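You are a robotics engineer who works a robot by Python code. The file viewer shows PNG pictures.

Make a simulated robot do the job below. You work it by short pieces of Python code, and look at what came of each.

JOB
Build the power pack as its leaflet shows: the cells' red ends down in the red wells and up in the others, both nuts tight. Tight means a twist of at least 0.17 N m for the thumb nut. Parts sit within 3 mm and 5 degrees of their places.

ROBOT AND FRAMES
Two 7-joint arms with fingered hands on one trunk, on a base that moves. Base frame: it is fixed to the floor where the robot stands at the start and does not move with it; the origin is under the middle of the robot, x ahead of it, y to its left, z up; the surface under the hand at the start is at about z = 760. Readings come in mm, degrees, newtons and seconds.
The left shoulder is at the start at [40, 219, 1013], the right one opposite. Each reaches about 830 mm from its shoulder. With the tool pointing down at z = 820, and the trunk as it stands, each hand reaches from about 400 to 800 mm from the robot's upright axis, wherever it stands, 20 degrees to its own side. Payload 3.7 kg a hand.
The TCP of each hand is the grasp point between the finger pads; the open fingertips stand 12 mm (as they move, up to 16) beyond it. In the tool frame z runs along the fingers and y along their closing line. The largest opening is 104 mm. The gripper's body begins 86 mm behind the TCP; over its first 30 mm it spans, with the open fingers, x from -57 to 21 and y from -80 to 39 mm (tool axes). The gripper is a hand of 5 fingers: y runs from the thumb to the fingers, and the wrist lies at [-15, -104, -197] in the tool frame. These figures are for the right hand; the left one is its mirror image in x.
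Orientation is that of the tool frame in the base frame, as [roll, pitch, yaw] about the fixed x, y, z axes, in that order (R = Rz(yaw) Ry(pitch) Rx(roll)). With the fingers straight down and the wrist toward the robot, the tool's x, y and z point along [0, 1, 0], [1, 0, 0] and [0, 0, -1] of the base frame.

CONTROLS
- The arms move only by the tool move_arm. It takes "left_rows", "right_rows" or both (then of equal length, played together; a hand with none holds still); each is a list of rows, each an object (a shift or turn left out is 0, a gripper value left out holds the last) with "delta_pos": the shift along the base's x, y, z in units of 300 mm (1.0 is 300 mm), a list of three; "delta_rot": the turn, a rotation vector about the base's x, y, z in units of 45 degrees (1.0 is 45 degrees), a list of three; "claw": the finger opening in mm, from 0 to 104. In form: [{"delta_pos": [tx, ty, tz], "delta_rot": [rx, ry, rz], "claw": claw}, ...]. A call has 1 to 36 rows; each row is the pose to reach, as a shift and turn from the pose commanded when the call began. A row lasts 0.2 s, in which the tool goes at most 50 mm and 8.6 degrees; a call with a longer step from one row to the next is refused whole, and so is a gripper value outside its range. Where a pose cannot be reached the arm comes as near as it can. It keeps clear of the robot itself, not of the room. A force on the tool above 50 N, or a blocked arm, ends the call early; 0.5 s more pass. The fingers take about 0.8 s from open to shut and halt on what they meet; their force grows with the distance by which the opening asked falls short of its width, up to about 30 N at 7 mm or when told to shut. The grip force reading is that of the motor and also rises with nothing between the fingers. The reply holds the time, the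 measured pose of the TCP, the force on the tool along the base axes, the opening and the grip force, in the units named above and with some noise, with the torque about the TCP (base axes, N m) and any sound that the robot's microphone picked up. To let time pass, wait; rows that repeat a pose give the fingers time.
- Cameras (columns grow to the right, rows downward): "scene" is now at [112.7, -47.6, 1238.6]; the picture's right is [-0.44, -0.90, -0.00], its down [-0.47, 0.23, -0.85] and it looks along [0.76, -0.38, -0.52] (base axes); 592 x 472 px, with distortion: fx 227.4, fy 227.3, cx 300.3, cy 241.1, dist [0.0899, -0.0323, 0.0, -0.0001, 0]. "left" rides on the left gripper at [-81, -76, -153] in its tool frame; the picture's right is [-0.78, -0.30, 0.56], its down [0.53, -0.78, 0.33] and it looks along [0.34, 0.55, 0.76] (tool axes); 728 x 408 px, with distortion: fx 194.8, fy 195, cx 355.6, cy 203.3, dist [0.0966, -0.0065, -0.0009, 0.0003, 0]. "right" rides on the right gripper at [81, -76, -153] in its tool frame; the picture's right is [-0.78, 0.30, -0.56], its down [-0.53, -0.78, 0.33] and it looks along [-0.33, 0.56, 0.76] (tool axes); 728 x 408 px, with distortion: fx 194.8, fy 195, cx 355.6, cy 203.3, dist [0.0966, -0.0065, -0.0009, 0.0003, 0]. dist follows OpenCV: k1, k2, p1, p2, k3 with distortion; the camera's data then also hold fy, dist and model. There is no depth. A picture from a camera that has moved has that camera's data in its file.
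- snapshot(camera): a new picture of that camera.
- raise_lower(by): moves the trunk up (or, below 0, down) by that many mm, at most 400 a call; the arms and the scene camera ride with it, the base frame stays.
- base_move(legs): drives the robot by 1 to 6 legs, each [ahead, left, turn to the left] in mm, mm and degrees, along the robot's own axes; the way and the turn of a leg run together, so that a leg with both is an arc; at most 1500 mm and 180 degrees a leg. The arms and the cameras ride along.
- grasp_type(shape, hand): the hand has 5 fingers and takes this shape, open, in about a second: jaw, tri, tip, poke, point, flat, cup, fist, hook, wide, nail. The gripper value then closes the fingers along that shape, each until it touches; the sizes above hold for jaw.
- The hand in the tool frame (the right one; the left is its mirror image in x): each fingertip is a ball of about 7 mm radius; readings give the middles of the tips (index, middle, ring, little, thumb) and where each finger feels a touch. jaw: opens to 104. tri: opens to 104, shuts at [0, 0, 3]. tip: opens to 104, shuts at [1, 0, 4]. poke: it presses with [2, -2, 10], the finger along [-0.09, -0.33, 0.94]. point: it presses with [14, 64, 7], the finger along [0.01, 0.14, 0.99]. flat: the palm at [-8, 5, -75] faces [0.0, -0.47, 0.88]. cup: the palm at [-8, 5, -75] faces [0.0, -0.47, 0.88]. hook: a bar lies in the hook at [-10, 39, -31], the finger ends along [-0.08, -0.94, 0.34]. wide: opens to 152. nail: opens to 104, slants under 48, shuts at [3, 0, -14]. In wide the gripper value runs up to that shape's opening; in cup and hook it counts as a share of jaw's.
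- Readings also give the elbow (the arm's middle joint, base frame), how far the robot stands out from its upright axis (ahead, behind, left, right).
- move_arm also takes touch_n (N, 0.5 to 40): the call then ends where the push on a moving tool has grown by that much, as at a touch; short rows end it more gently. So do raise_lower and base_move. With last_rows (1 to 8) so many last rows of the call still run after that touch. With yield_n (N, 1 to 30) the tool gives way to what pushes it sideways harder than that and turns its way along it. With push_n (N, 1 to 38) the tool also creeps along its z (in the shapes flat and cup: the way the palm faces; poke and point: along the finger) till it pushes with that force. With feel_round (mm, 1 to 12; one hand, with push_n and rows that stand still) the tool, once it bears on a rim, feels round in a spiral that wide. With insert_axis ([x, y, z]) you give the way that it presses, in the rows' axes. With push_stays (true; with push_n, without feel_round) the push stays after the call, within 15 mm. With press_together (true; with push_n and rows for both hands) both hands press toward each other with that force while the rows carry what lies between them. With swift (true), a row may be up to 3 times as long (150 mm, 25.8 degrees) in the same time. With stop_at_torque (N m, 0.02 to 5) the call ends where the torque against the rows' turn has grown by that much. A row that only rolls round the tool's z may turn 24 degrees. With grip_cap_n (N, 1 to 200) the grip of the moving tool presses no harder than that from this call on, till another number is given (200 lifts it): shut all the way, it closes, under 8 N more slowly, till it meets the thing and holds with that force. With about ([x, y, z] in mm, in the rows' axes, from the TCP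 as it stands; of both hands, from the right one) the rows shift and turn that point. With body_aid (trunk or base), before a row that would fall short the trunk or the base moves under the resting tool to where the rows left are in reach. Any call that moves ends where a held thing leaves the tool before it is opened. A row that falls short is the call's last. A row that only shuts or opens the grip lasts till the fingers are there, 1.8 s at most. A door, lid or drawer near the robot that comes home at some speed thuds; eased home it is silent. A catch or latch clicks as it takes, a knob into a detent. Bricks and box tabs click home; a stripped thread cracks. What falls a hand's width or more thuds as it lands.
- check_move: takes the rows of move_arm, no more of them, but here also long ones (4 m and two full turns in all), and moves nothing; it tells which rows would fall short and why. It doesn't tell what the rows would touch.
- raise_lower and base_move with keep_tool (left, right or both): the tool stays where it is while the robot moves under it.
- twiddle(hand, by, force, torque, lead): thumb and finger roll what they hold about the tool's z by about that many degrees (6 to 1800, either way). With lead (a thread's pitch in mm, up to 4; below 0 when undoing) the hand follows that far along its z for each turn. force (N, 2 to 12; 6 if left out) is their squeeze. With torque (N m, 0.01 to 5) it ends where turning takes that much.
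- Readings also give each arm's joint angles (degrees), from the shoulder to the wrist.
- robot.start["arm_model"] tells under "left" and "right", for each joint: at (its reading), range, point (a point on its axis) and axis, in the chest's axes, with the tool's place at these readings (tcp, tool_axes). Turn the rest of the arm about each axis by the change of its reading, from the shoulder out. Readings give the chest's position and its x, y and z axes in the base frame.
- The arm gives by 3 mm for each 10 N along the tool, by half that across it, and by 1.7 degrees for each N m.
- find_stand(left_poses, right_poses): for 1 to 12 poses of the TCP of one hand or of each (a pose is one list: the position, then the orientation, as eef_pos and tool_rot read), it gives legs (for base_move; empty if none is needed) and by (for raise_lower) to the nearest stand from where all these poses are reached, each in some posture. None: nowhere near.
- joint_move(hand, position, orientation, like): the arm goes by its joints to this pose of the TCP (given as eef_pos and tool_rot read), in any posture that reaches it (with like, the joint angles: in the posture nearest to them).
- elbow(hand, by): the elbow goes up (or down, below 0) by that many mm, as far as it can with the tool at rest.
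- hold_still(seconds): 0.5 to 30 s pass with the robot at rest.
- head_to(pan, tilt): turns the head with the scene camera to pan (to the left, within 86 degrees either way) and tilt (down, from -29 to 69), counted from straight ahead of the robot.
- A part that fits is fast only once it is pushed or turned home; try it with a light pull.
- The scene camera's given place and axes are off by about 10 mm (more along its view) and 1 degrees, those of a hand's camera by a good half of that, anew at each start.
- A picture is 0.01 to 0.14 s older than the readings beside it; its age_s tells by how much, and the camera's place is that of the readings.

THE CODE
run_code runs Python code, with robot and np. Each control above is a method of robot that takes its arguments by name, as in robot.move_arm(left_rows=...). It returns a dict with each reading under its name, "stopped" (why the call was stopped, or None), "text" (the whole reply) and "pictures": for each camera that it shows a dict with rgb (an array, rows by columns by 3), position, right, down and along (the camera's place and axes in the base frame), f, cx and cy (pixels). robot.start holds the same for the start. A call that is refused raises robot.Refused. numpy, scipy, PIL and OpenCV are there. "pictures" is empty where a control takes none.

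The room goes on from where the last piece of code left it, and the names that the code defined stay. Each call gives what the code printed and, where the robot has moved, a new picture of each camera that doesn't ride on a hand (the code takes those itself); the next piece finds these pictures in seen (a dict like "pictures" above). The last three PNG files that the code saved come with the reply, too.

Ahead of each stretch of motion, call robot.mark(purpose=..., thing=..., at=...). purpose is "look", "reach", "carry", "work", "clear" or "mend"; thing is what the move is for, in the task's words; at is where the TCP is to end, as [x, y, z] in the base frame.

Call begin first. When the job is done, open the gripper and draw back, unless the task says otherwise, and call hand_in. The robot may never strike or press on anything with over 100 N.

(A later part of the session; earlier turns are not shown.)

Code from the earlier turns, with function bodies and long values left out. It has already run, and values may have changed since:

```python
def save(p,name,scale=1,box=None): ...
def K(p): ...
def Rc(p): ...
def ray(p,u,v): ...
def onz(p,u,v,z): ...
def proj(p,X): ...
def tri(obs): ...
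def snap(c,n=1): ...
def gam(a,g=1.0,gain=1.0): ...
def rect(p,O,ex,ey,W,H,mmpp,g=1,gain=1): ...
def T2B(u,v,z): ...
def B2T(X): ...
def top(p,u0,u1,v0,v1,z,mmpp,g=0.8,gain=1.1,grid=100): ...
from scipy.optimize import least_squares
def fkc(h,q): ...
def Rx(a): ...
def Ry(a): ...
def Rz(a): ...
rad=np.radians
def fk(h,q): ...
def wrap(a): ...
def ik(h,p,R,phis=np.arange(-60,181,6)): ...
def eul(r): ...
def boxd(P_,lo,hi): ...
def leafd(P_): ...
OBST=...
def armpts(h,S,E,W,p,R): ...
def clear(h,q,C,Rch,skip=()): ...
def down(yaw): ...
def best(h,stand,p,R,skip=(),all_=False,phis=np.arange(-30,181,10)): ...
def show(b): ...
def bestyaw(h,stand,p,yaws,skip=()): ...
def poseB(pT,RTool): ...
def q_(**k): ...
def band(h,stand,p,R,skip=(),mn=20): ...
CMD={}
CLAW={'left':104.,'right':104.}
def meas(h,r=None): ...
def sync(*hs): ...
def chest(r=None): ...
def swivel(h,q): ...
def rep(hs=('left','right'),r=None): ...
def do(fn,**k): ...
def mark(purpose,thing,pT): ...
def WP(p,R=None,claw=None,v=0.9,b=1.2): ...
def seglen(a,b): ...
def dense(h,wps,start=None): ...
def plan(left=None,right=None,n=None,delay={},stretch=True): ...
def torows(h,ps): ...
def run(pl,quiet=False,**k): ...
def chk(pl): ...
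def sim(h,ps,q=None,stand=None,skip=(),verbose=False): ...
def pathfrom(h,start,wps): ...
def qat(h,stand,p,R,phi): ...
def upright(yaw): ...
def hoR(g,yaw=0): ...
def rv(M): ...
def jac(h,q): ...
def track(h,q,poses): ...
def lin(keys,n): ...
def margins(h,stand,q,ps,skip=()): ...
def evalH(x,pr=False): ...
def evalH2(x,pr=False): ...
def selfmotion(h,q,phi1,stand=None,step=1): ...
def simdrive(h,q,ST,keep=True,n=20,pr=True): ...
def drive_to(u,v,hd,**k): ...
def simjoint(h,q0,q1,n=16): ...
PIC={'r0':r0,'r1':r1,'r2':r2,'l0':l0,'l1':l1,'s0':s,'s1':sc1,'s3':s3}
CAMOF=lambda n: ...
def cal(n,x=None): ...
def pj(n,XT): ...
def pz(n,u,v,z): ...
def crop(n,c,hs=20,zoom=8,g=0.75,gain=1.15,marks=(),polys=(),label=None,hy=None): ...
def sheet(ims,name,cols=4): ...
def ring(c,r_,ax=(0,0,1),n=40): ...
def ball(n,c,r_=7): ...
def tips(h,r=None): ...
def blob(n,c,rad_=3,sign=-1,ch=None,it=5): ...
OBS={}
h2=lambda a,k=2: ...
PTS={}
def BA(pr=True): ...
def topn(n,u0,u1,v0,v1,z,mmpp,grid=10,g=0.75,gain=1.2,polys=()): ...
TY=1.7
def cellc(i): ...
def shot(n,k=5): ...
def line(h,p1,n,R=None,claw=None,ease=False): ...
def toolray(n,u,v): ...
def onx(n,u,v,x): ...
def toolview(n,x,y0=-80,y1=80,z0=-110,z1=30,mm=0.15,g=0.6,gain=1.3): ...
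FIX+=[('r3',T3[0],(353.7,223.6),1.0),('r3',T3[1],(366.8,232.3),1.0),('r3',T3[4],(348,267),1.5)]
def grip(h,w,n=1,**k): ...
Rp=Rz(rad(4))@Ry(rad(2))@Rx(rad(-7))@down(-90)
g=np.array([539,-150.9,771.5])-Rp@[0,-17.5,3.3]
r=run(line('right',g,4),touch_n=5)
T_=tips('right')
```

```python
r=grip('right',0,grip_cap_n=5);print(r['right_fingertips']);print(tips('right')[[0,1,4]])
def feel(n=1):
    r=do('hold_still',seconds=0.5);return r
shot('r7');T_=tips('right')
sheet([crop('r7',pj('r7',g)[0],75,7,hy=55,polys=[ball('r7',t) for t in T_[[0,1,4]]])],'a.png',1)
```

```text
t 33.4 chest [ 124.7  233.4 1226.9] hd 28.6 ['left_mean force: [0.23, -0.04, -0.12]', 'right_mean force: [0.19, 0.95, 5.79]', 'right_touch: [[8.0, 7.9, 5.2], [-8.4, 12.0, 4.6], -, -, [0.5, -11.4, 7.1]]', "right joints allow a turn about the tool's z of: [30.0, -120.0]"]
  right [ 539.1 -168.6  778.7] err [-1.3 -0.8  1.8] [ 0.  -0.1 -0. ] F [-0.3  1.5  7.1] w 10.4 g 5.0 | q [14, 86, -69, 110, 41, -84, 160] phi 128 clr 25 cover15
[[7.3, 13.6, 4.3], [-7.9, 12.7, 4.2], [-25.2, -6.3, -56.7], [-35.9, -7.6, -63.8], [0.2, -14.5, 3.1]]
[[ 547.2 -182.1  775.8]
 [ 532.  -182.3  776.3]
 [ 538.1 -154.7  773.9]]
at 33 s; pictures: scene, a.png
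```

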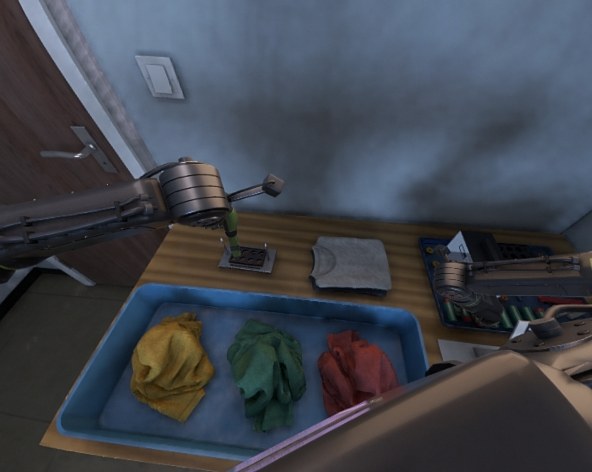

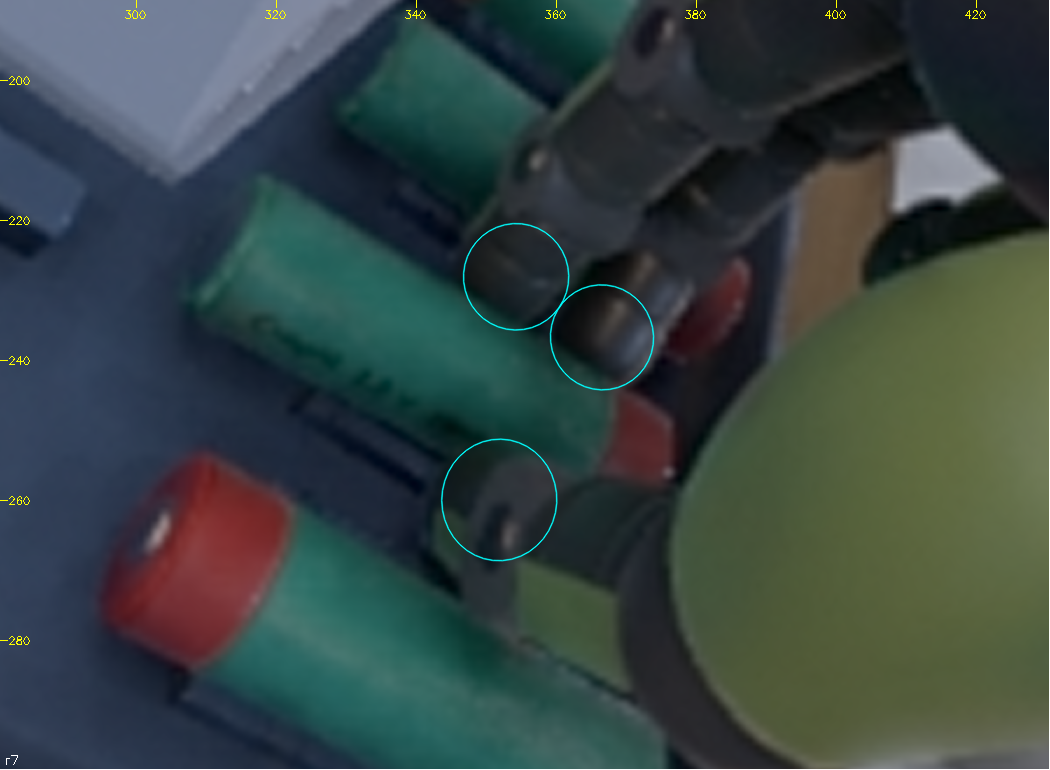

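```python
mark('carry','cell 1 of 4, red end down',(620,100,1000))
r=run(line('right',CMD['right'][0]+[-2,0,45],5,ease=True));print(r['right_fingertips'])
shot('r8');T_=tips('right')
sheet([crop('r8',pj('r8',meas('right')[0])[0],75,7,hy=55,polys=[ball('r8',t) for t in T_[[0,1,4]]])],'a.png',1)
```

```text
t 34.8 chest [ 126.1  232.2 1227.3] hd 28.6 ['right_touch: [[9.4, 8.3, 5.9], [-8.8, 7.6, 5.6], -, -, [0.2, -8.2, 5.5]]', "right joints allow a turn about the tool's z of: [20.0, -110.0]"]
  right [ 537.  -170.5  822.6] err [-1.3 -2.7  0.7] [ 0.2  0.  -0. ] F [ 0.3 -0.1 -0.2] w 9.0 g 5.0 | q [16, 93, -68, 118, 44, -85, 160] phi 128 clr 34 cover15
[[9.2, 13.1, 4.0], [-8.3, 12.6, 4.1], [-24.7, -5.3, -64.7], [-35.9, -5.8, -68.4], [0.7, -13.5, 3.8]]
at 35 s; pictures: scene, a.png
```

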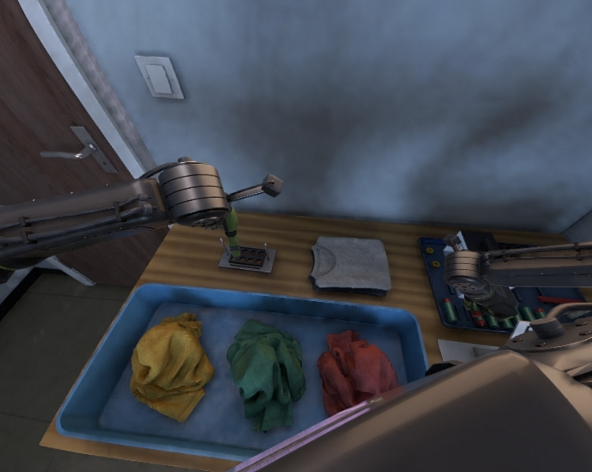

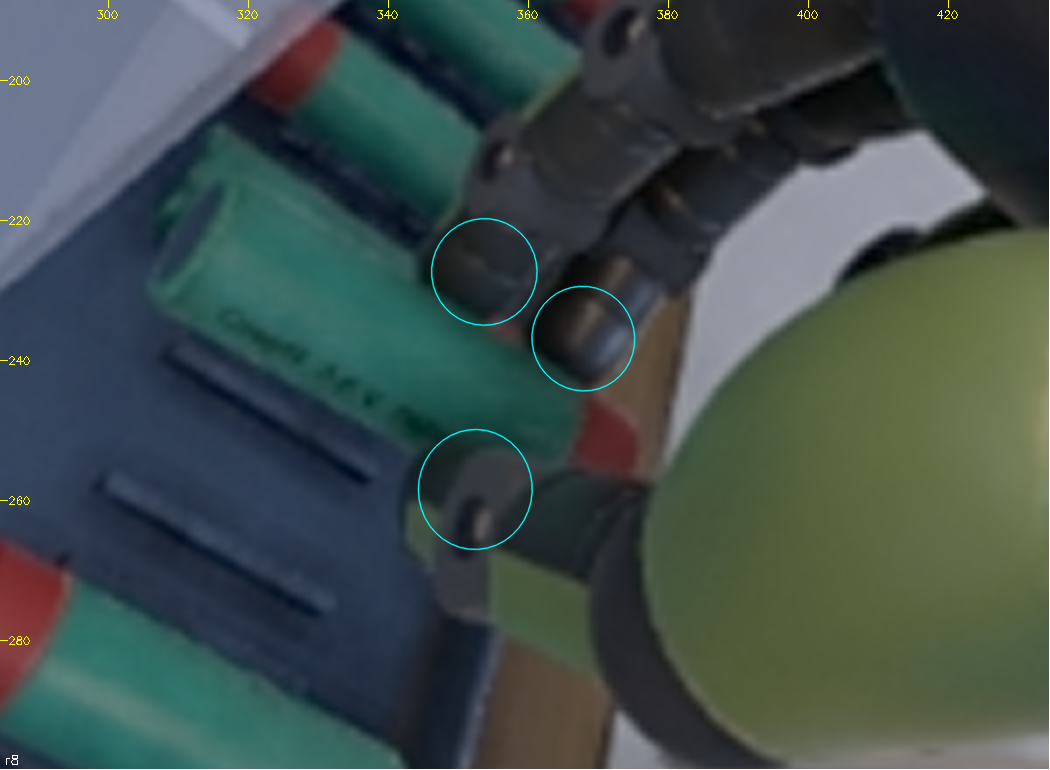

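```python
for i in range(3):
    r=robot.snapshot(camera='right');print({k:v for k,v in r.items() if k in('time_s','right_width','right_touch','right_grasp_force')},r['text'][:200])
r=do('hold_still',seconds=0.8);rep(('right',));print(r['right_fingertips'])
shot('r9')
sheet([crop(n,(345,240),45,8,hy=40) for n in('r7','r8','r9')],'a.png',2)
```

```text
{} taken
{} taken
{} taken
t 35.6 chest [ 126.2  232.3 1227.3] hd 28.6 ['left_mean force: [0.28, -0.1, 0.09]', 'right_mean force: [0.18, -0.03, -0.41]', 'right_touch: [[9.6, 8.4, 5.8], [-9.2, 8.2, 6.6], -, -, [-0.4, -8.6, 6.5]]']
  right [ 537.4 -168.6  823. ] err [-1.  -0.8  1.1] [ 0.2 -0.1 -0. ] F [-0.4  0.  -1.5] w 9.0 g 4.8 | q [16, 93, -68, 118, 44, -85, 160] phi 128 clr 33 cover15
[[9.2, 13.1, 4.0], [-8.3, 12.6, 4.1], [-24.7, -5.3, -64.7], [-35.9, -5.8, -68.4], [0.7, -13.5, 3.8]]
at 36 s; pictures: scene, a.png
```

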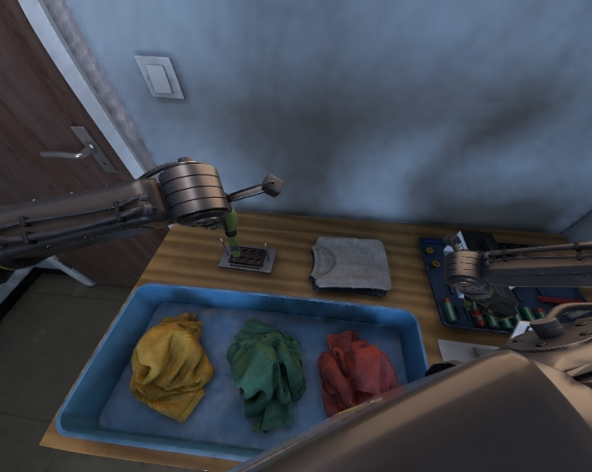

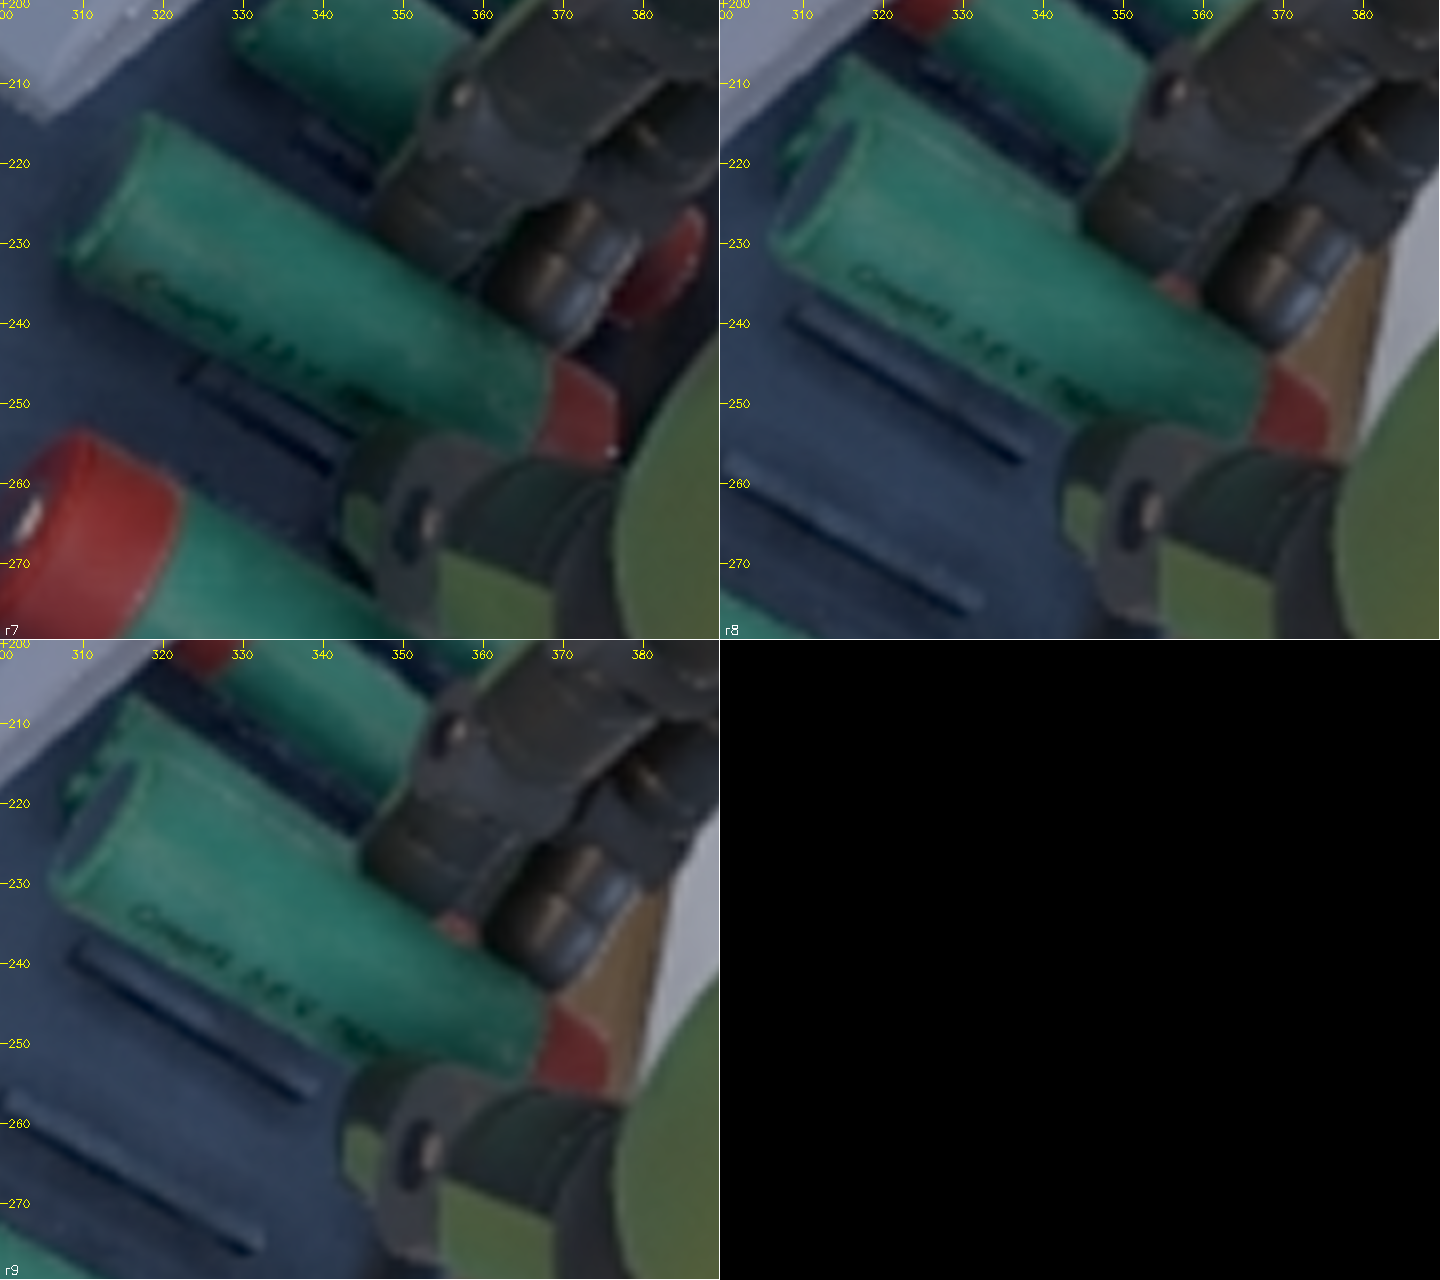

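```python
ps=[robot.snapshot(camera='right')['pictures']['right'] for i in range(3)];print([p['position'] for p in ps],[np.round(p['along'],4).tolist() for p in ps])
OBST['cover']=([588,-262,700],[765,-170,871]);OBST['handle']=([635,-228,700],[720,-205,895])
def leftfor(a,yaw=0):
    z=-np.array(a,float);z/=np.linalg.norm(z);y=Rz(rad(yaw))@[1,0,0];y=y-z*(y@z);y/=np.linalg.norm(y);return np.array([np.cross(y,z),y,z]).T
p0=CMD['right'][0]
for H,g,yw in (((650,110,1010),35,0),((650,110,1010),45,-15),((660,130,990),35,-15),((640,80,990),30,0)):
    H=np.array(H,float);RH=hoR(g,yw);a=RH[:,0]
    pl=plan(right=[WP(p0+[0,15,100],v=0.6),WP((600,-40,990),Rz(rad(-50))@Rx(rad(8))@down(0)),WP(H,RH)],left=[WP(H+a*80+RH[:,2]*9,leftfor(a),30)])
    print(H,g,yw);sim('right',pl['right']);sim('left',pl['left'])
```

```text
[array([ 530.7, -320.5,  961.1]), array([ 530.7, -320.5,  961.1]), array([ 530.7, -320.5,  961.1])] [[-0.5604, -0.4739, -0.6793], [-0.5604, -0.4739, -0.6793], [-0.5604, -0.4739, -0.6793]]
[ 650.  110. 1010.] 35 0
 sim right 17 rows: clr 44 leaf10 @0 lim 2@9 err 0.1 dq 8 end [30, 107, -54, 130, 41, -22, 107] phi 114
 sim left 17 rows: clr 166 bin5 @16 lim 19@16 err 0.1 dq 5 end [67, -4, -74, 76, 65, -37, 65] phi 63
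[ 650.  110. 1010.] 45 -15
 sim right 16 rows: clr 44 leaf10 @0 lim 2@9 err 0.1 dq 8 end [40, 105, -70, 136, 8, -32, 147] phi 114
 sim left 16 rows: clr 173 wall15 @15 lim 7@15 err 0.1 dq 6 end [74, -16, -69, 57, 78, -54, 45] phi 61
[660. 130. 990.] 35 -15
 sim right 15 rows: clr 44 leaf10 @0 lim 3@8 err 0.0 dq 6 end [30, 95, -53, 134, 25, -47, 127] phi 105
 sim left 15 rows: clr 158 wall15 @14 lim 9@14 err 0.1 dq 9 end [68, -14, -64, 49, 90, -50, 28] phi 53
[640.  80. 990.] 30 0
 sim right 16 rows: clr 44 leaf10 @0 lim 3@8 err 0.1 dq 9 end [29, 110, -58, 130, 35, -21, 109] phi 120
 sim left 16 rows: clr 145 bin5 @15 lim 18@15 err 0.0 dq 6 end [63, -5, -78, 76, 63, -29, 68] phi 63
at 36 s; pictures: none, as the robot has not moved
```

```python
H=np.array([660,120,1005.]);RH=hoR(35,0);a=RH[:,0]
pl=plan(right=[WP(p0+[5,20,105],v=0.5),WP((655,-30,975),Rz(rad(-45))@Rx(rad(10))@down(0),v=0.8),WP(H,RH,v=0.8)],left=[WP(H+a*85+RH[:,2]*9,leftfor(a),30)])
sim('right',pl['right']);sim('left',pl['left']);chk(pl)
mark('carry','cell 1 of 4, red end down',H)
r=run(pl);print(r['right_fingertips'],r['left_fingertips'])
shot('r10');shot('l2')
save({'rgb':gam(PIC['r10']['rgb'],0.8,1.1)},'r.png',2);save({'rgb':gam(PIC['l2']['rgb'],0.8,1.1)},'l.png',2)
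```

```text
sim right 19 rows: clr 44 cover15 @0 lim 11@12 err 0.0 dq 7 end [29, 103, -52, 128, 42, -25, 104] phi 111
 sim left 19 rows: clr 166 bin5 @18 lim 20@18 err 0.1 dq 4 end [67, -3, -74, 74, 69, -37, 60] phi 62
19 rows; every row is in reach
t 40.4 chest [ 126.5  231.4 1228.5] hd 28.6 ['right_touch: [[9.2, 7.7, 5.5], [-9.0, 7.8, 6.8], -, -, [0.1, -9.4, 6.0]]', "left joints allow a turn about the tool's z of: [10.0, -70.0]", "right joints allow a turn about the tool's z of: [120.0, -360.0]"]
  left [ 659.2  195.2 1048.4] err [-0.8  0.4  2. ] [0.1 0.  0.3] F [-0.3 -0.  -0.5] w 30.6 g 0.0 | q [71, -2, -78, 75, 71, -34, 64] phi 69 clr 185 bin5
  right [ 657.7  119.5 1005.1] err [-2.3 -0.5  0.1] [ 0.2  0.1 -0.1] F [0.2 0.7 0.6] w 9.8 g 4.9 | q [29, 103, -52, 128, 42, -24, 105] phi 112 clr 95 shelf5
[[9.2, 13.1, 4.0], [-8.3, 12.6, 4.1], [-25.0, -5.4, -64.4], [-35.9, -5.8, -68.4], [-1.3, -14.3, 2.6]] [[-1.4, 22.1, 4.0], [8.6, -4.6, -46.6], [24.8, -7.2, -54.6], [35.3, -7.4, -61.3], [0.3, -23.4, 3.3]]
at 40 s; pictures: scene, r.png, l.png
```

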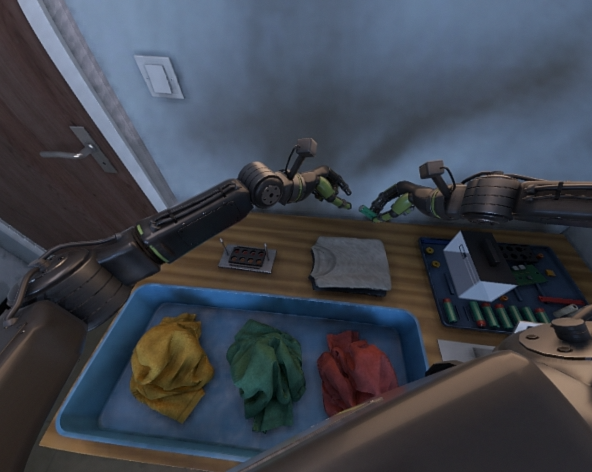

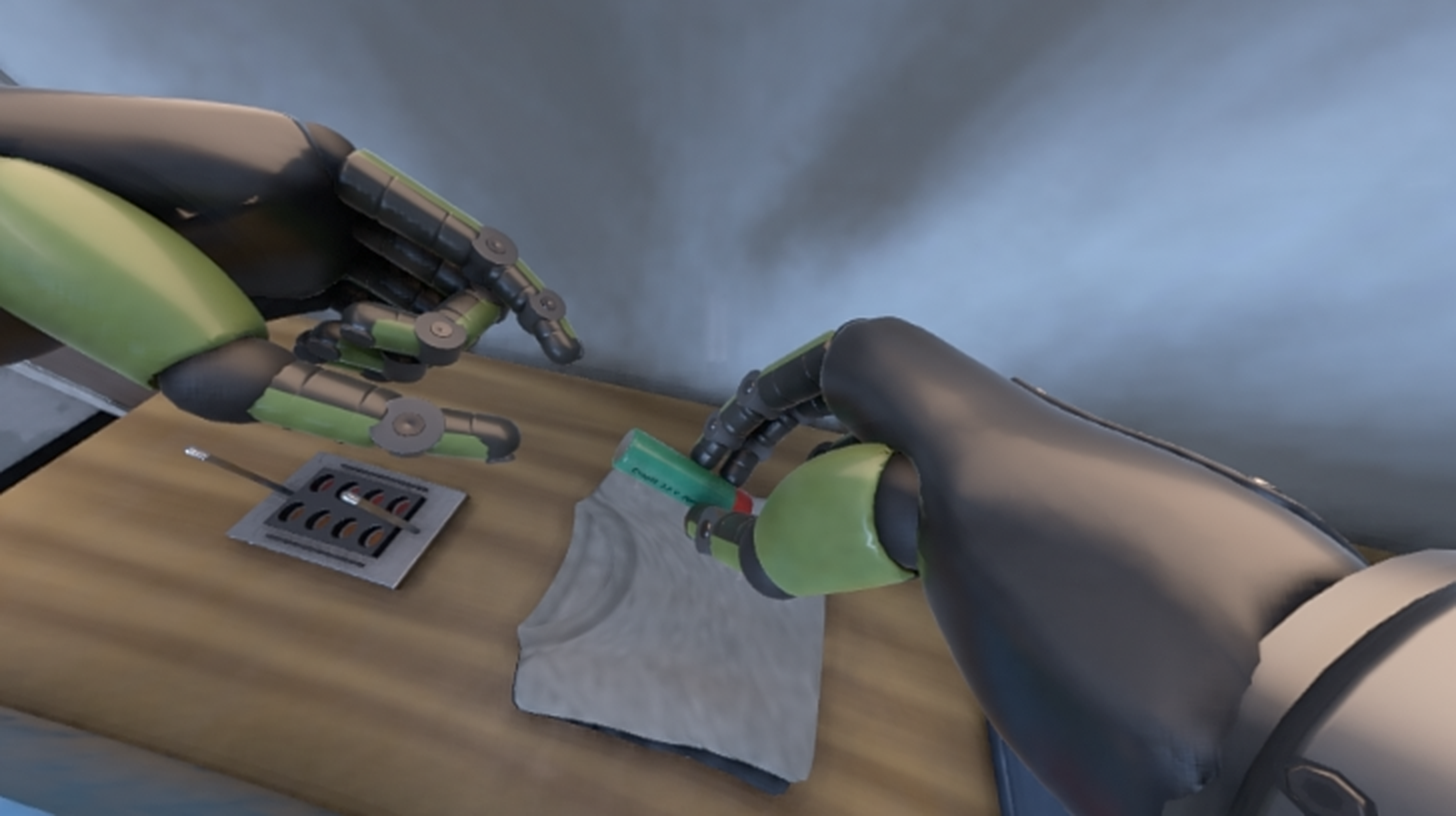

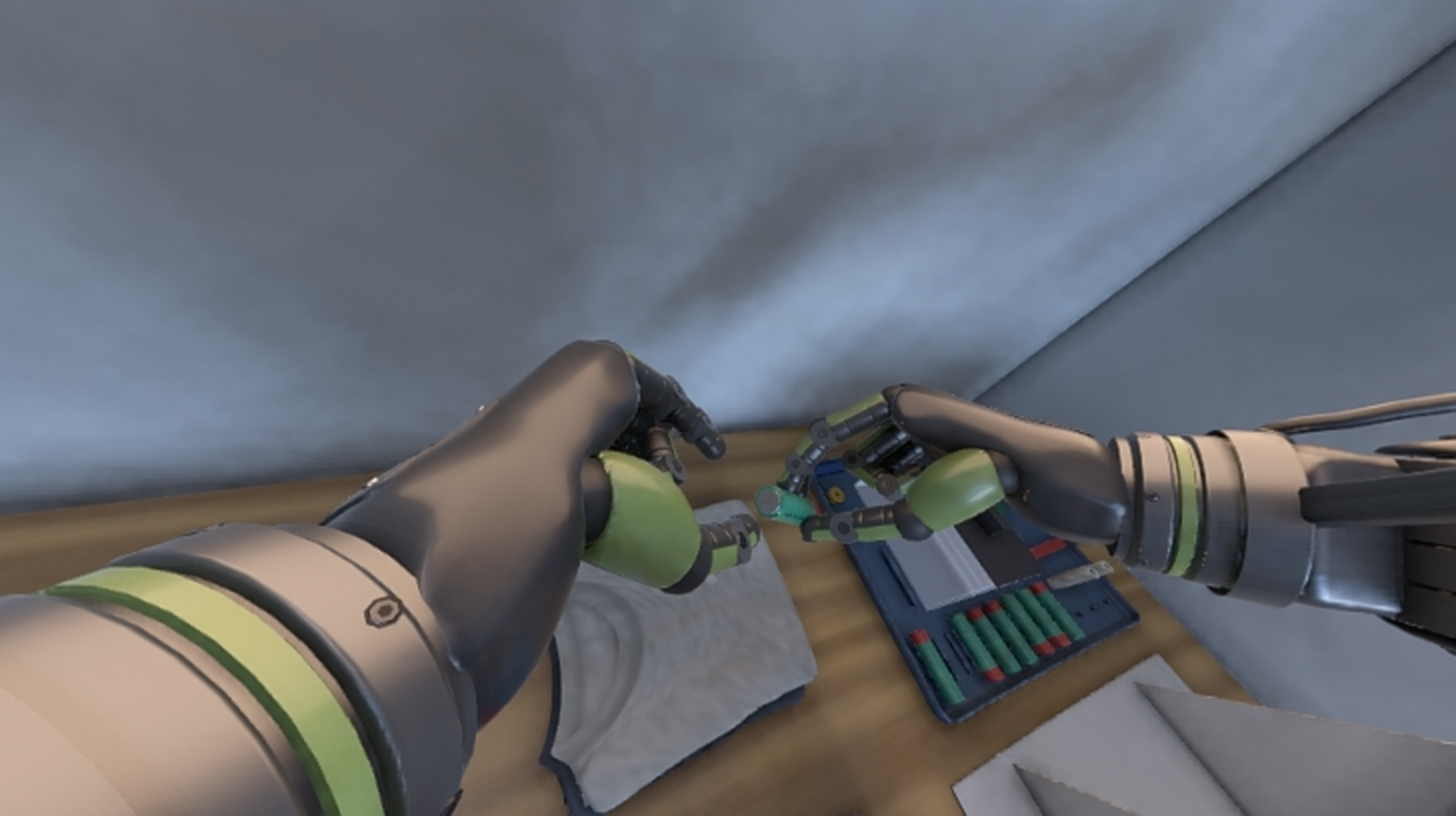

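```python
TL_=tips('left');TR_=tips('right')
sheet([crop('r10',(275,200),55,8,hy=45,polys=[ball('r10',t,6.5) for t in TL_[[0,4]]]),crop('l2',(385,240),55,8,hy=45,polys=[ball('l2',t,6.5) for t in np.r_[TL_[[0,4]],TR_[[0,4]]]])],'a.png',1)
sheet([crop('r10',(175,258),68,9,hy=42)],'b.png',1)
sheet([crop('l2',pj('l2',PTS[k])[0],14,10,marks=pj('l2',PTS[k]),label=k) for k in ('nutA','foot','cvbNL','cvNL','leafTL')],'c.png',5)
```

```text
at 40 s; pictures: a.png, b.png, c.png
```

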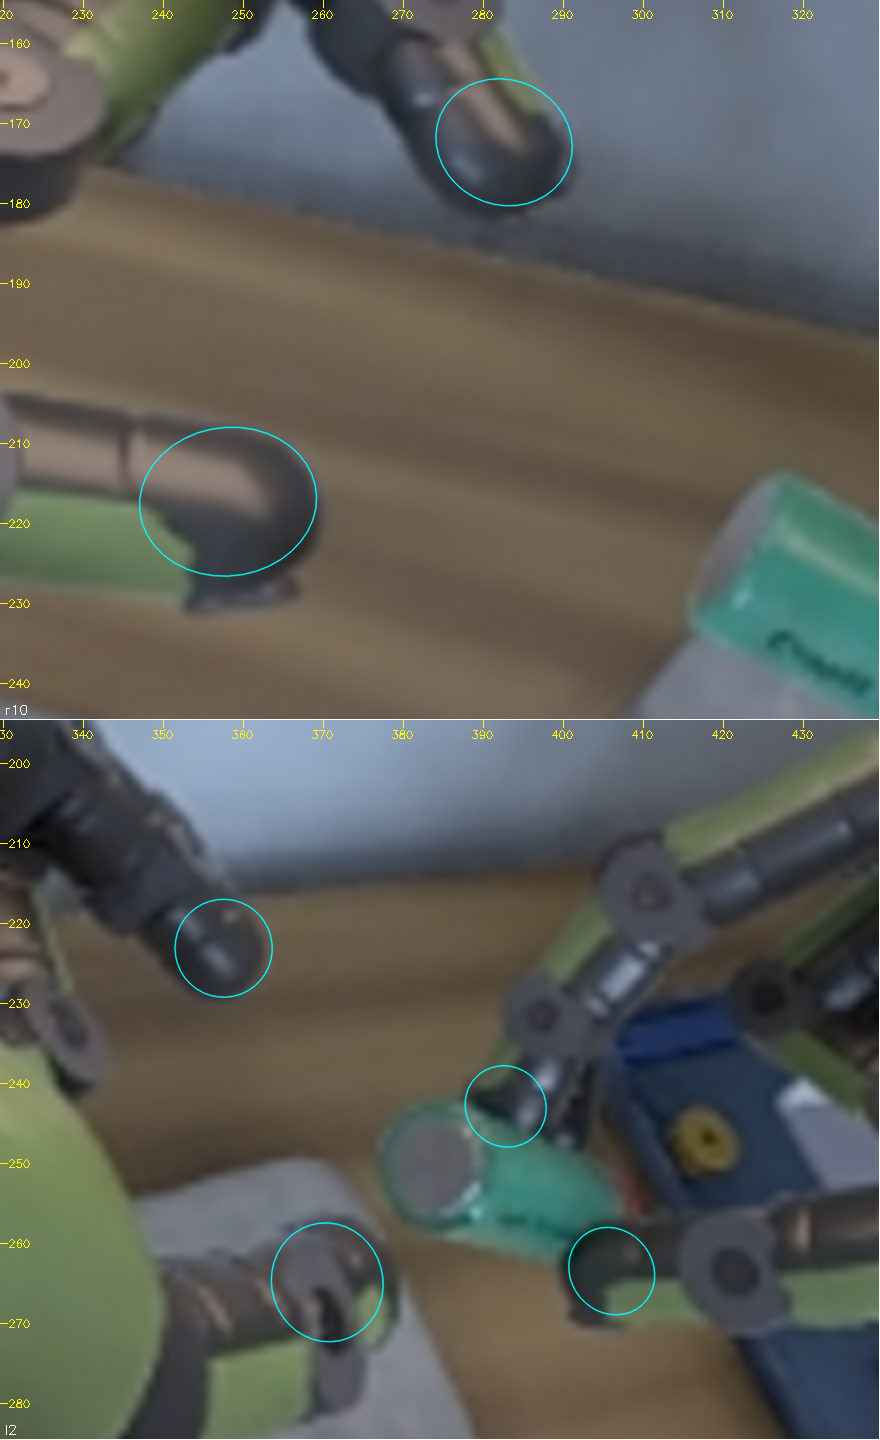

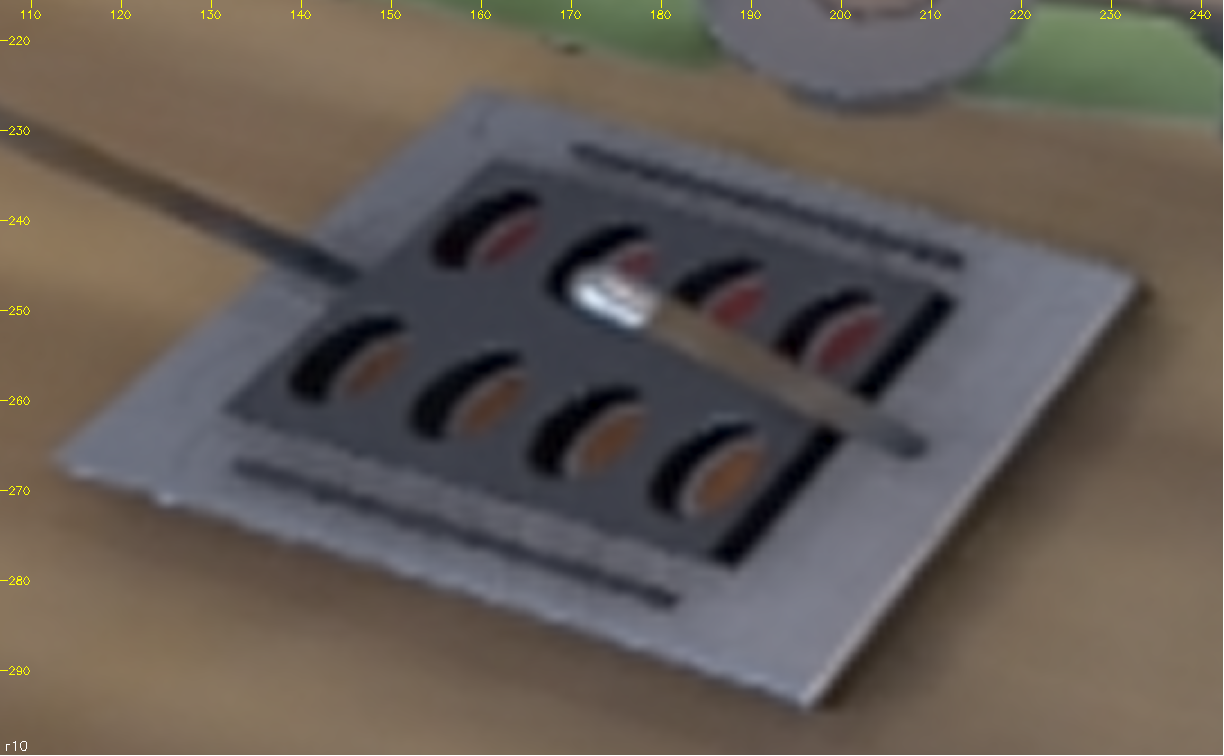

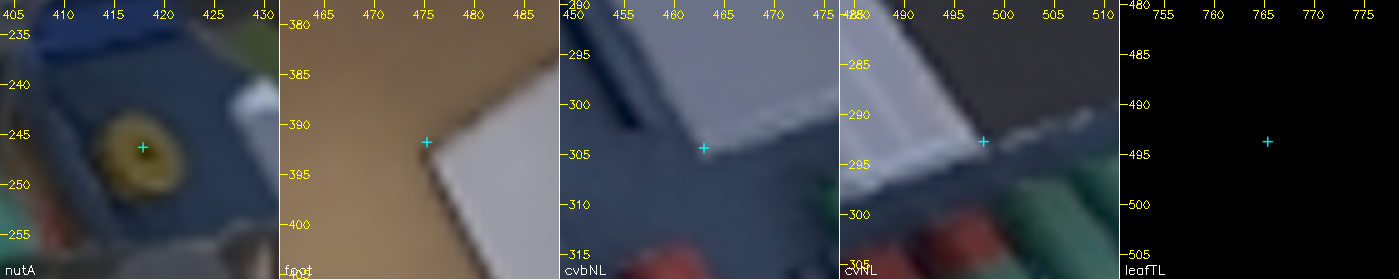

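```python
for k,v in {('pBL','r10'):(159.3,225.3),('pBR','r10'):(233.2,246.4),('pFR','r10'):(196.3,294.2),('pFL','r10'):(112.4,267.0),('postRf','r10'):(207.9,265.0),('postRt','r10'):(171.3,247.6),('bFL','r10'):(131.0,260.9),('bBL','r10'):(161.3,233.1),('postLt','r10'):(93.8,225.3),('postLt','l1'):(365.25,204.25),('nutA','l2'):(418.3,246.9),('foot','l2'):(475.5,393.0),('cvbNL','l2'):(463.0,305.2),('cvNL','l2'):(498.3,294.0),('ctop','r10'):(312,222.5),('ctop','l2'):(383.7,250.2)}.items(): OBS[k]=np.array(v)
FIX+=[('r10',TL_[0],(282.0,173.0),1.0),('r10',TL_[4],(248.7,217.3),1.0),('l2',TL_[0],(356.7,223.3),1.0),('l2',TR_[4],(405.2,263.3),1.0)]
OBS.pop(('nutB','r3'));OBS.pop(('foot','r1'))
BA()
from scipy.ndimage import map_coordinates
def chan(n,ch):
    a=np.asarray(PIC[n]['rgb'],float)
    return a@np.array(ch,float) if not callable(ch) else ch(a)
def edges(n,X,Xout,ch,pol,sr=2.5,minc=4):
    """X edge points, Xout points just outside; pol=+1: channel is higher inside. returns uv, normals, weights"""
    a=chan(n,ch);uv=pj(n,X);nn=pj(n,Xout)-uv
    tg=np.gradient(uv,axis=0);nr=np.c_[-tg[:,1],tg[:,0]];nr/=np.linalg.norm(nr,axis=1)[:,None]+1e-9;nr*=np.sign((nr*nn).sum(1))[:,None]
    ts=np.arange(-sr-0.75,sr+0.76,0.125);Pp=uv[:,None]+ts[None,:,None]*nr[:,None]
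    v=map_coordinates(a,[Pp[...,1],Pp[...,0]],order=3,mode='nearest');g=(v[:,:-12]-v[:,12:]);g=np.abs(g) if pol==0 else g*pol;tt=ts[6:-6]
    k=g.argmax(1);w=g.max(1);ok=(w>minc)&(k>0)&(k<len(tt)-1)&(uv[:,0]>3)&(uv[:,1]>3)&(uv[:,0]<a.shape[1]-4)&(uv[:,1]<a.shape[0]-4)
    return uv+tt[k][:,None]*nr,nr,ok*np.minimum(1,w/(3*minc))
def fit(x0,model,sig,srs=(3,2,1.5,1.2),extra=None,pr=True):
    """model(x)-> list of (pic,X,Xout,ch,pol,minc)"""
    x0=np.array(x0,float);x=x0.copy()
    for sr in srs:
        E=[edges(n,X,Xo,ch,pol,sr,mc) for n,X,Xo,ch,pol,mc in model(x)]
        def res(y):
            out=[((pj(m[0],m[1])-e[0])*e[1]).sum(1)*e[2]/0.4 for m,e in zip(model(y),E)]+[(y-x0)/np.array(sig)]
            return np.concatenate(out+([np.atleast_1d(extra(y))] if extra else []))
        o=least_squares(res,x,loss='cauchy',x_scale=np.array(sig));x=o.x
    sd=np.sqrt(np.diag(np.linalg.inv(o.jac.T@o.jac)));r_=res(x)[:sum(len(e[2]) for e in E)];ww=np.concatenate([e[2] for e in E])>0
    if pr: print('fit',np.round(x,2).tolist(),'sd',np.round(sd,2).tolist(),'n',ww.sum(),'med',np.round(np.median(np.abs(r_[ww]))*.4,2))
    return x
def unit(a): a=np.array(a,float);return a/np.linalg.norm(a)
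def sil(n,c,ax,r_,t0,t1,k=14):
    cam=B2T(cal(n)['position']);d=cam-c;d=d-ax*(d@ax);D=np.linalg.norm(d);d/=D;e=np.cross(ax,d);out=[]
    for sg in (1,-1):
        w=d*r_/D+sg*e*np.sqrt(1-(r_/D)**2);X=c+np.outer(np.linspace(t0,t1,k),ax)+w*r_;out.append((X,X+w))
    return out
def arc(n,c,ax,r_,a0,a1,k=14):
    """circle points; angle 0 = side facing the camera"""
    cam=B2T(cal(n)['position']);d=cam-c;d=unit(d-ax*(d@ax));e=np.cross(ax,d);t=rad(np.linspace(a0,a1,k));w=np.outer(np.cos(t),d)+np.outer(np.sin(t),e)
    return c+w*r_,c+w*(r_+1)
TEAL=(-1,1,0);RED=(1,-1,0);LUM=(1/3,1/3,1/3)
pR,RR=meas('right')
print('ctop in right tool',RR.T@(PTS['ctop']-pR))
def cellmodel(x):
    ax=RR@unit([1,x[3],x[4]]);c=pR+RR@x[:3];out=[]
    for n,t0 in (('r10',-26),('l2',-20)):
        out+=[(n,X,Xo,TEAL,1,12) for X,Xo in sil(n,c,ax,x[5],t0,-2)]
        out.append((n,*arc(n,c,ax,x[5]-0.3,100,260),TEAL,1,8))
    out.append(('r10',*arc('r10',c,ax,x[5]-1.9,-60,60),TEAL,-1,8))
    return out
def cellx(x):
    y=x[1:3]-x[3:5]*x[0];return (y-[0,9])/[1,2.5]
xc=fit([*(RR.T@(PTS['ctop']-pR)),0,0,9.15],cellmodel,[5,5,5,.1,.1,.3],extra=cellx)
print('axis at x=0',xc[1:3]-xc[3:5]*xc[0])
ax=RR@unit([1,xc[3],xc[4]]);ct=pR+RR@xc[:3]
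def cellpoly(n,c,ax,r_=9.15,L=65): return [pj(n,ring(c,r_,ax)),pj(n,ring(c-ax*L,r_,ax))]+[pj(n,X) for X,_ in sil(n,c,ax,r_,-L,0)]
sheet([crop(n,pj(n,ct-ax*30)[0],45,8,hy=35,polys=cellpoly(n,ct,ax)) for n in('r10','l2')],'a.png',2)
```

```text
left [-2.44, -1.3, -6.87, -0.12, -0.42, 0.16] sd [1.22, 0.8, 1.18, 0.09, 0.19, 0.09]
right [-1.76, -0.57, 12.6, 0.38, 0.08, 0.43] sd [0.51, 0.44, 0.6, 0.06, 0.08, 0.08]
scene [0.0, -0.0, -0.0, 0.0, 0.0, 0.0] sd [10.0, 10.0, 12.0, 1.0, 1.0, 1.0]
bBL [666.  534.8 783.6] [1.  2.3 2.5] {'l1': [0.0, -0.2], 'r1': [-0.2, 0.1], 'r10': [-0.0, -0.1]}
bFL [607.7 534.3 784.8] [0.9 2.3 2.5] {'l1': [0.2, 0.6], 'r1': [-0.0, -0.1], 'r10': [0.1, -0.3]}
blueL [ 794.6 -112.5  769.4] [1.3 0.7 2.1] {'r2': [0.0, -0.0], 'l0': [-0.1, -0.0]}
c1pin [ 576.3 -130.6  778.1] [1.3 1.1 4.9] {'r3': [0.2, 0.2], 'r4': [-0.1, -0.1], 'r2': [-0.1, -0.3]}
ctop [ 655.1  157.6 1024.7] [0.7 0.5 1.1] {'r10': [0.0, -0.1], 'l2': [0.0, 0.1]}
cvFL [ 763.8 -171.3  870. ] [1.3 1.  2.6] {'r0': [-0.2, -0.1], 'r2': [0.0, -0.1]}
cvNL [ 588.9 -174.   867.3] [0.4 0.7 0.8] {'r0': [0.2, 1.4], 'r1': [-0.1, -0.1], 'r2': [0.2, 0.7], 'r3': [0.1, 0.2], 'r4': [-0.0, -0.2], 'l2': [-0.1, -0.4]}
cvbNL [ 589.6 -172.3  764.2] [0.4 0.7 1.6] {'r0': [-0.1, 0.3], 'r1': [0.1, -0.3], 'r2': [-0.4, 0.1], 'r3': [0.4, 0.2], 'r4': [-0.1, -0.3], 'l2': [0.0, 0.1]}
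foot [461.2 -84.9 762.2] [0.6 0.4 1. ] {'r2': [-0.2, -0.2], 'l0': [0.1, 0.1], 'r3': [-0.1, -0.7], 'r4': [0.1, 0.6], 'l2': [-0.3, 0.0]}
leafTL [ 419.1  -85.6 1024.7] [0.5 0.4 0.7] {'r0': [-0.1, -0.2], 'r2': [0.0, -0.1]}
nutA [ 750.2 -122.3  775.6] [0.9 0.7 1.6] {'r2': [0.1, 0.2], 'r0': [1.0, 0.0], 'l0': [-0.1, -0.1], 'l2': [-0.2, -0.2]}
nutB [ 697.4 -131.1  774.6] [1.  0.6 1.7] {'r2': [0.4, -0.3], 'r0': [0.3, 0.2], 'l0': [0.0, 0.0], 'r4': [-0.1, 0.1]}
pBL [682.3 567.1 772.7] [1.3 2.9 3. ] {'l1': [-0.1, 0.1], 'r1': [0.1, 0.5], 'r10': [-0.3, -0.3]}
pBR [680.6 393.4 771.7] [1.  1.2 2.2] {'l1': [0.0, -0.1], 'r1': [-0.2, 0.3], 'r10': [-0.1, -0.3]}
pFL [592.3 569.1 771.6] [0.9 2.5 2.6] {'l1': [0.0, 0.2], 'r1': [-0.0, 0.3], 'r10': [-0.2, -0.5]}
pFR [588.8 393.9 773.1] [0.7 1.1 2.1] {'l1': [0.1, -0.0], 'r1': [-0.3, 0.4], 'r10': [-0.1, -0.7]}
pcbR [ 707.1 -424.6  769.3] [2.  5.7 6.1] {'r2': [-0.3, 0.2], 'r1': [0.2, 0.2]}
postLt [635.8 550.9 860.6] [0.9 2.5 2.2] {'r10': [-0.0, -0.3], 'l1': [0.1, 0.4]}
postRf [635.  410.2 774.8] [0.8 1.3 2.2] {'l1': [0.0, -0.5], 'r1': [-0.4, 0.2], 'r10': [0.0, 0.0]}
postRt [634.3 410.7 863.9] [0.8 1.2 1.5] {'l1': [0.2, 0.3], 'r1': [-0.3, 0.0], 'r10': [0.1, -1.0]}
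rib [ 598.4 -154.9  770.7] [0.9 2.2 6.4] {'r3': [0.1, 0.2], 'r4': [-0.3, -0.3], 'r2': [0.7, 0.5]}
fix [ 0.5  0.9  0.4  0.6  0.   0.3 -0.4 -0.5 -0.7 -1.1  0.2  1.   0.1  1.1  1.2  0.2  0.6 -0.4 -0.3  0.3 -0.2 -0.9  0.  -0.2]
ctop in right tool [42.5 -2.8  5.9]
fit [42.4, -3.0, 6.04, -0.0, 0.02, 9.04] sd [0.22, 0.3, 0.45, 0.02, 0.03, 0.09] n 89 med 0.16
axis at x=0 [-2.9  5.4]
at 40 s; pictures: a.png
```

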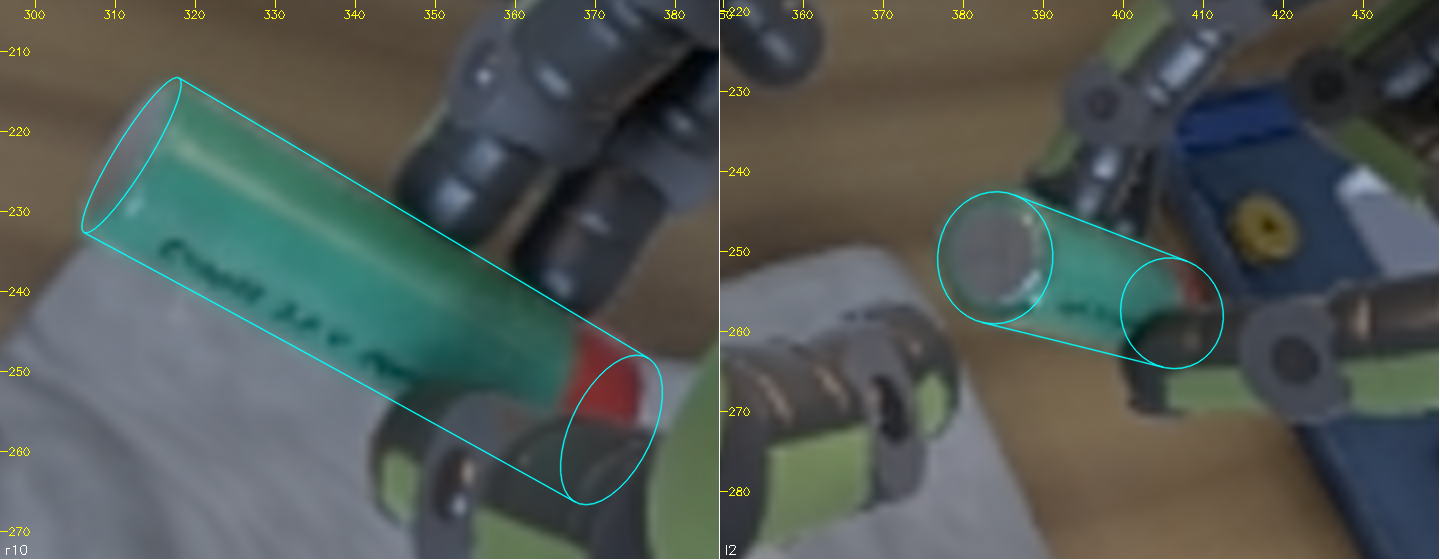

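```python
def errfix(h,k=0.7): return -(meas(h)[0]-CMD[h][0])*k
RL=leftfor(ax);gl=ct-RL@[-0.7,0,-2.0]
mark('reach','top of cell 1',gl)
r=run(line('left',gl+errfix('left',0.5),4,RL,claw=25,ease=True));print(r['left_fingertips'])
shot('r11');shot('l3')
pR,RR=meas('right');pL,RLm=meas('left');TL_=tips('left')
ax=RR@unit([1,xc[3],xc[4]]);ct=pR+RR@xc[:3];print('top in left tool',RLm.T@(ct-pL),RLm.T@ax*100)
sheet([crop(n,pj(n,ct-ax*10)[0],45,8,hy=40,polys=cellpoly(n,ct,ax)+[ball(n,t,6.5) for t in TL_[[0,4]]]) for n in('r11','l3')],'a.png',2)
```

```text
t 41.7 chest [ 126.4  231.1 1225.6] hd 28.6 ['right_touch: [[8.5, 8.6, 4.5], [-9.3, 7.9, 6.5], -, -, [-0.4, -8.5, 5.4]]', "left joints allow a turn about the tool's z of: [10.0, -60.0]"]
  left [ 654.4  155.9 1023.9] err [-0.9 -0.3  2. ] [-0.2  0.   0.1] F [ 0.6 -0.8 -0.1] w 22.9 g 0.1 | q [73, -6, -87, 72, 68, -26, 73] phi 77 clr 192 bin5
[[0.0, 19.4, 4.7], [8.6, -4.6, -46.6], [24.8, -7.2, -54.6], [36.8, -8.0, -61.9], [-0.3, -21.2, 3.1]]
top in left tool [ 0.5  0.6 -1.9] [  -0.3    0.1 -100. ]
at 42 s; pictures: scene, a.png
```

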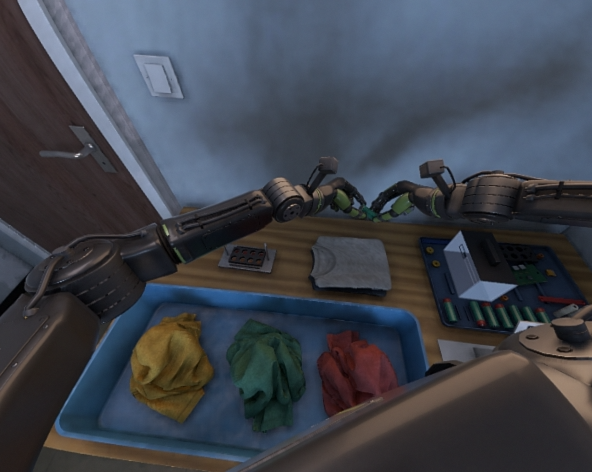

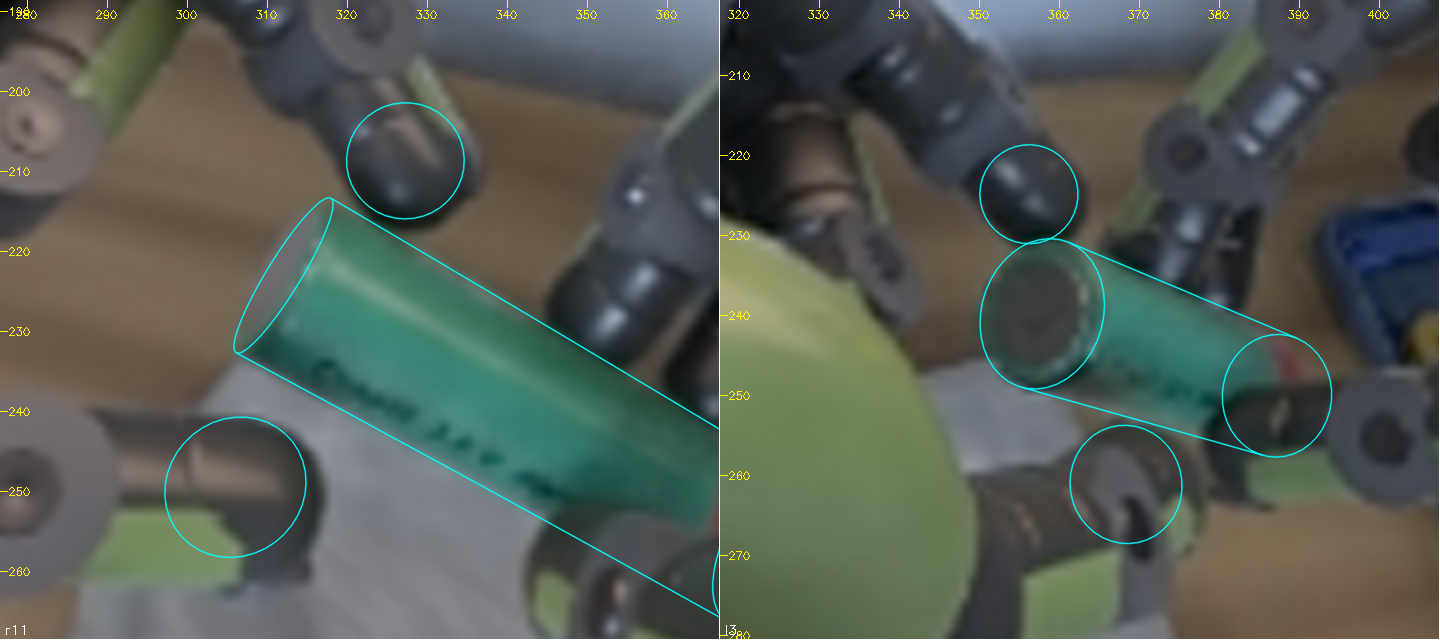

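```python
r=grip('left',0,grip_cap_n=7);print(r['left_fingertips'],r.get('left_touch'),r.get('right_touch'))
shot('r12');shot('l4')
pR,RR=meas('right');pL,RLm=meas('left');TL_=tips('left')
ax=RR@unit([1,xc[3],xc[4]]);ct=pR+RR@xc[:3];print('top in left tool',RLm.T@(ct-pL),RLm.T@ax*100)
sheet([crop(n,pj(n,ct-ax*10)[0],45,8,hy=40,polys=cellpoly(n,ct,ax)+[ball(n,t,6.5) for t in TL_[[0,4]]]) for n in('r12','l4')],'a.png',2)
```

```text
t 42.6 chest [ 126.4  231.1 1225.6] hd 28.6 ['left_mean force: [0.43, 0.03, 0.16]', 'left_touch: [[0.1, 10.0, 5.0], -, -, -, [0.8, -9.1, 1.4]]', 'right_mean force: [-0.22, -0.2, -0.69]', 'right_touch: [[7.7, 6.9, 5.8], [-8.1, 7.6, 4.1], -, -, [0.4, -9.4, 5.0]]', "left joints allow a turn about the tool's z of: [10.0, -60.0]"]
  left [ 654.6  156.  1024. ] err [-0.6 -0.2  2.1] [-0.2  0.   0.2] F [ 0.6  0.7 -0.3] w 12.1 g 6.7 | q [73, -6, -87, 72, 68, -26, 73] phi 76 clr 192 bin5
[[-1.7, 14.0, 4.3], [8.2, -3.3, -49.1], [25.0, -6.8, -58.3], [35.8, -7.1, -63.6], [0.1, -13.3, 2.7]] [[0.1, 10.0, 5.0], None, None, None, [0.8, -9.1, 1.4]] [[7.7, 6.9, 5.8], [-8.1, 7.6, 4.1], None, None, [0.4, -9.4, 5.0]]
top in left tool [ 0.9  0.4 -1.7] [  -0.3    0.3 -100. ]
at 43 s; pictures: scene, a.png
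```

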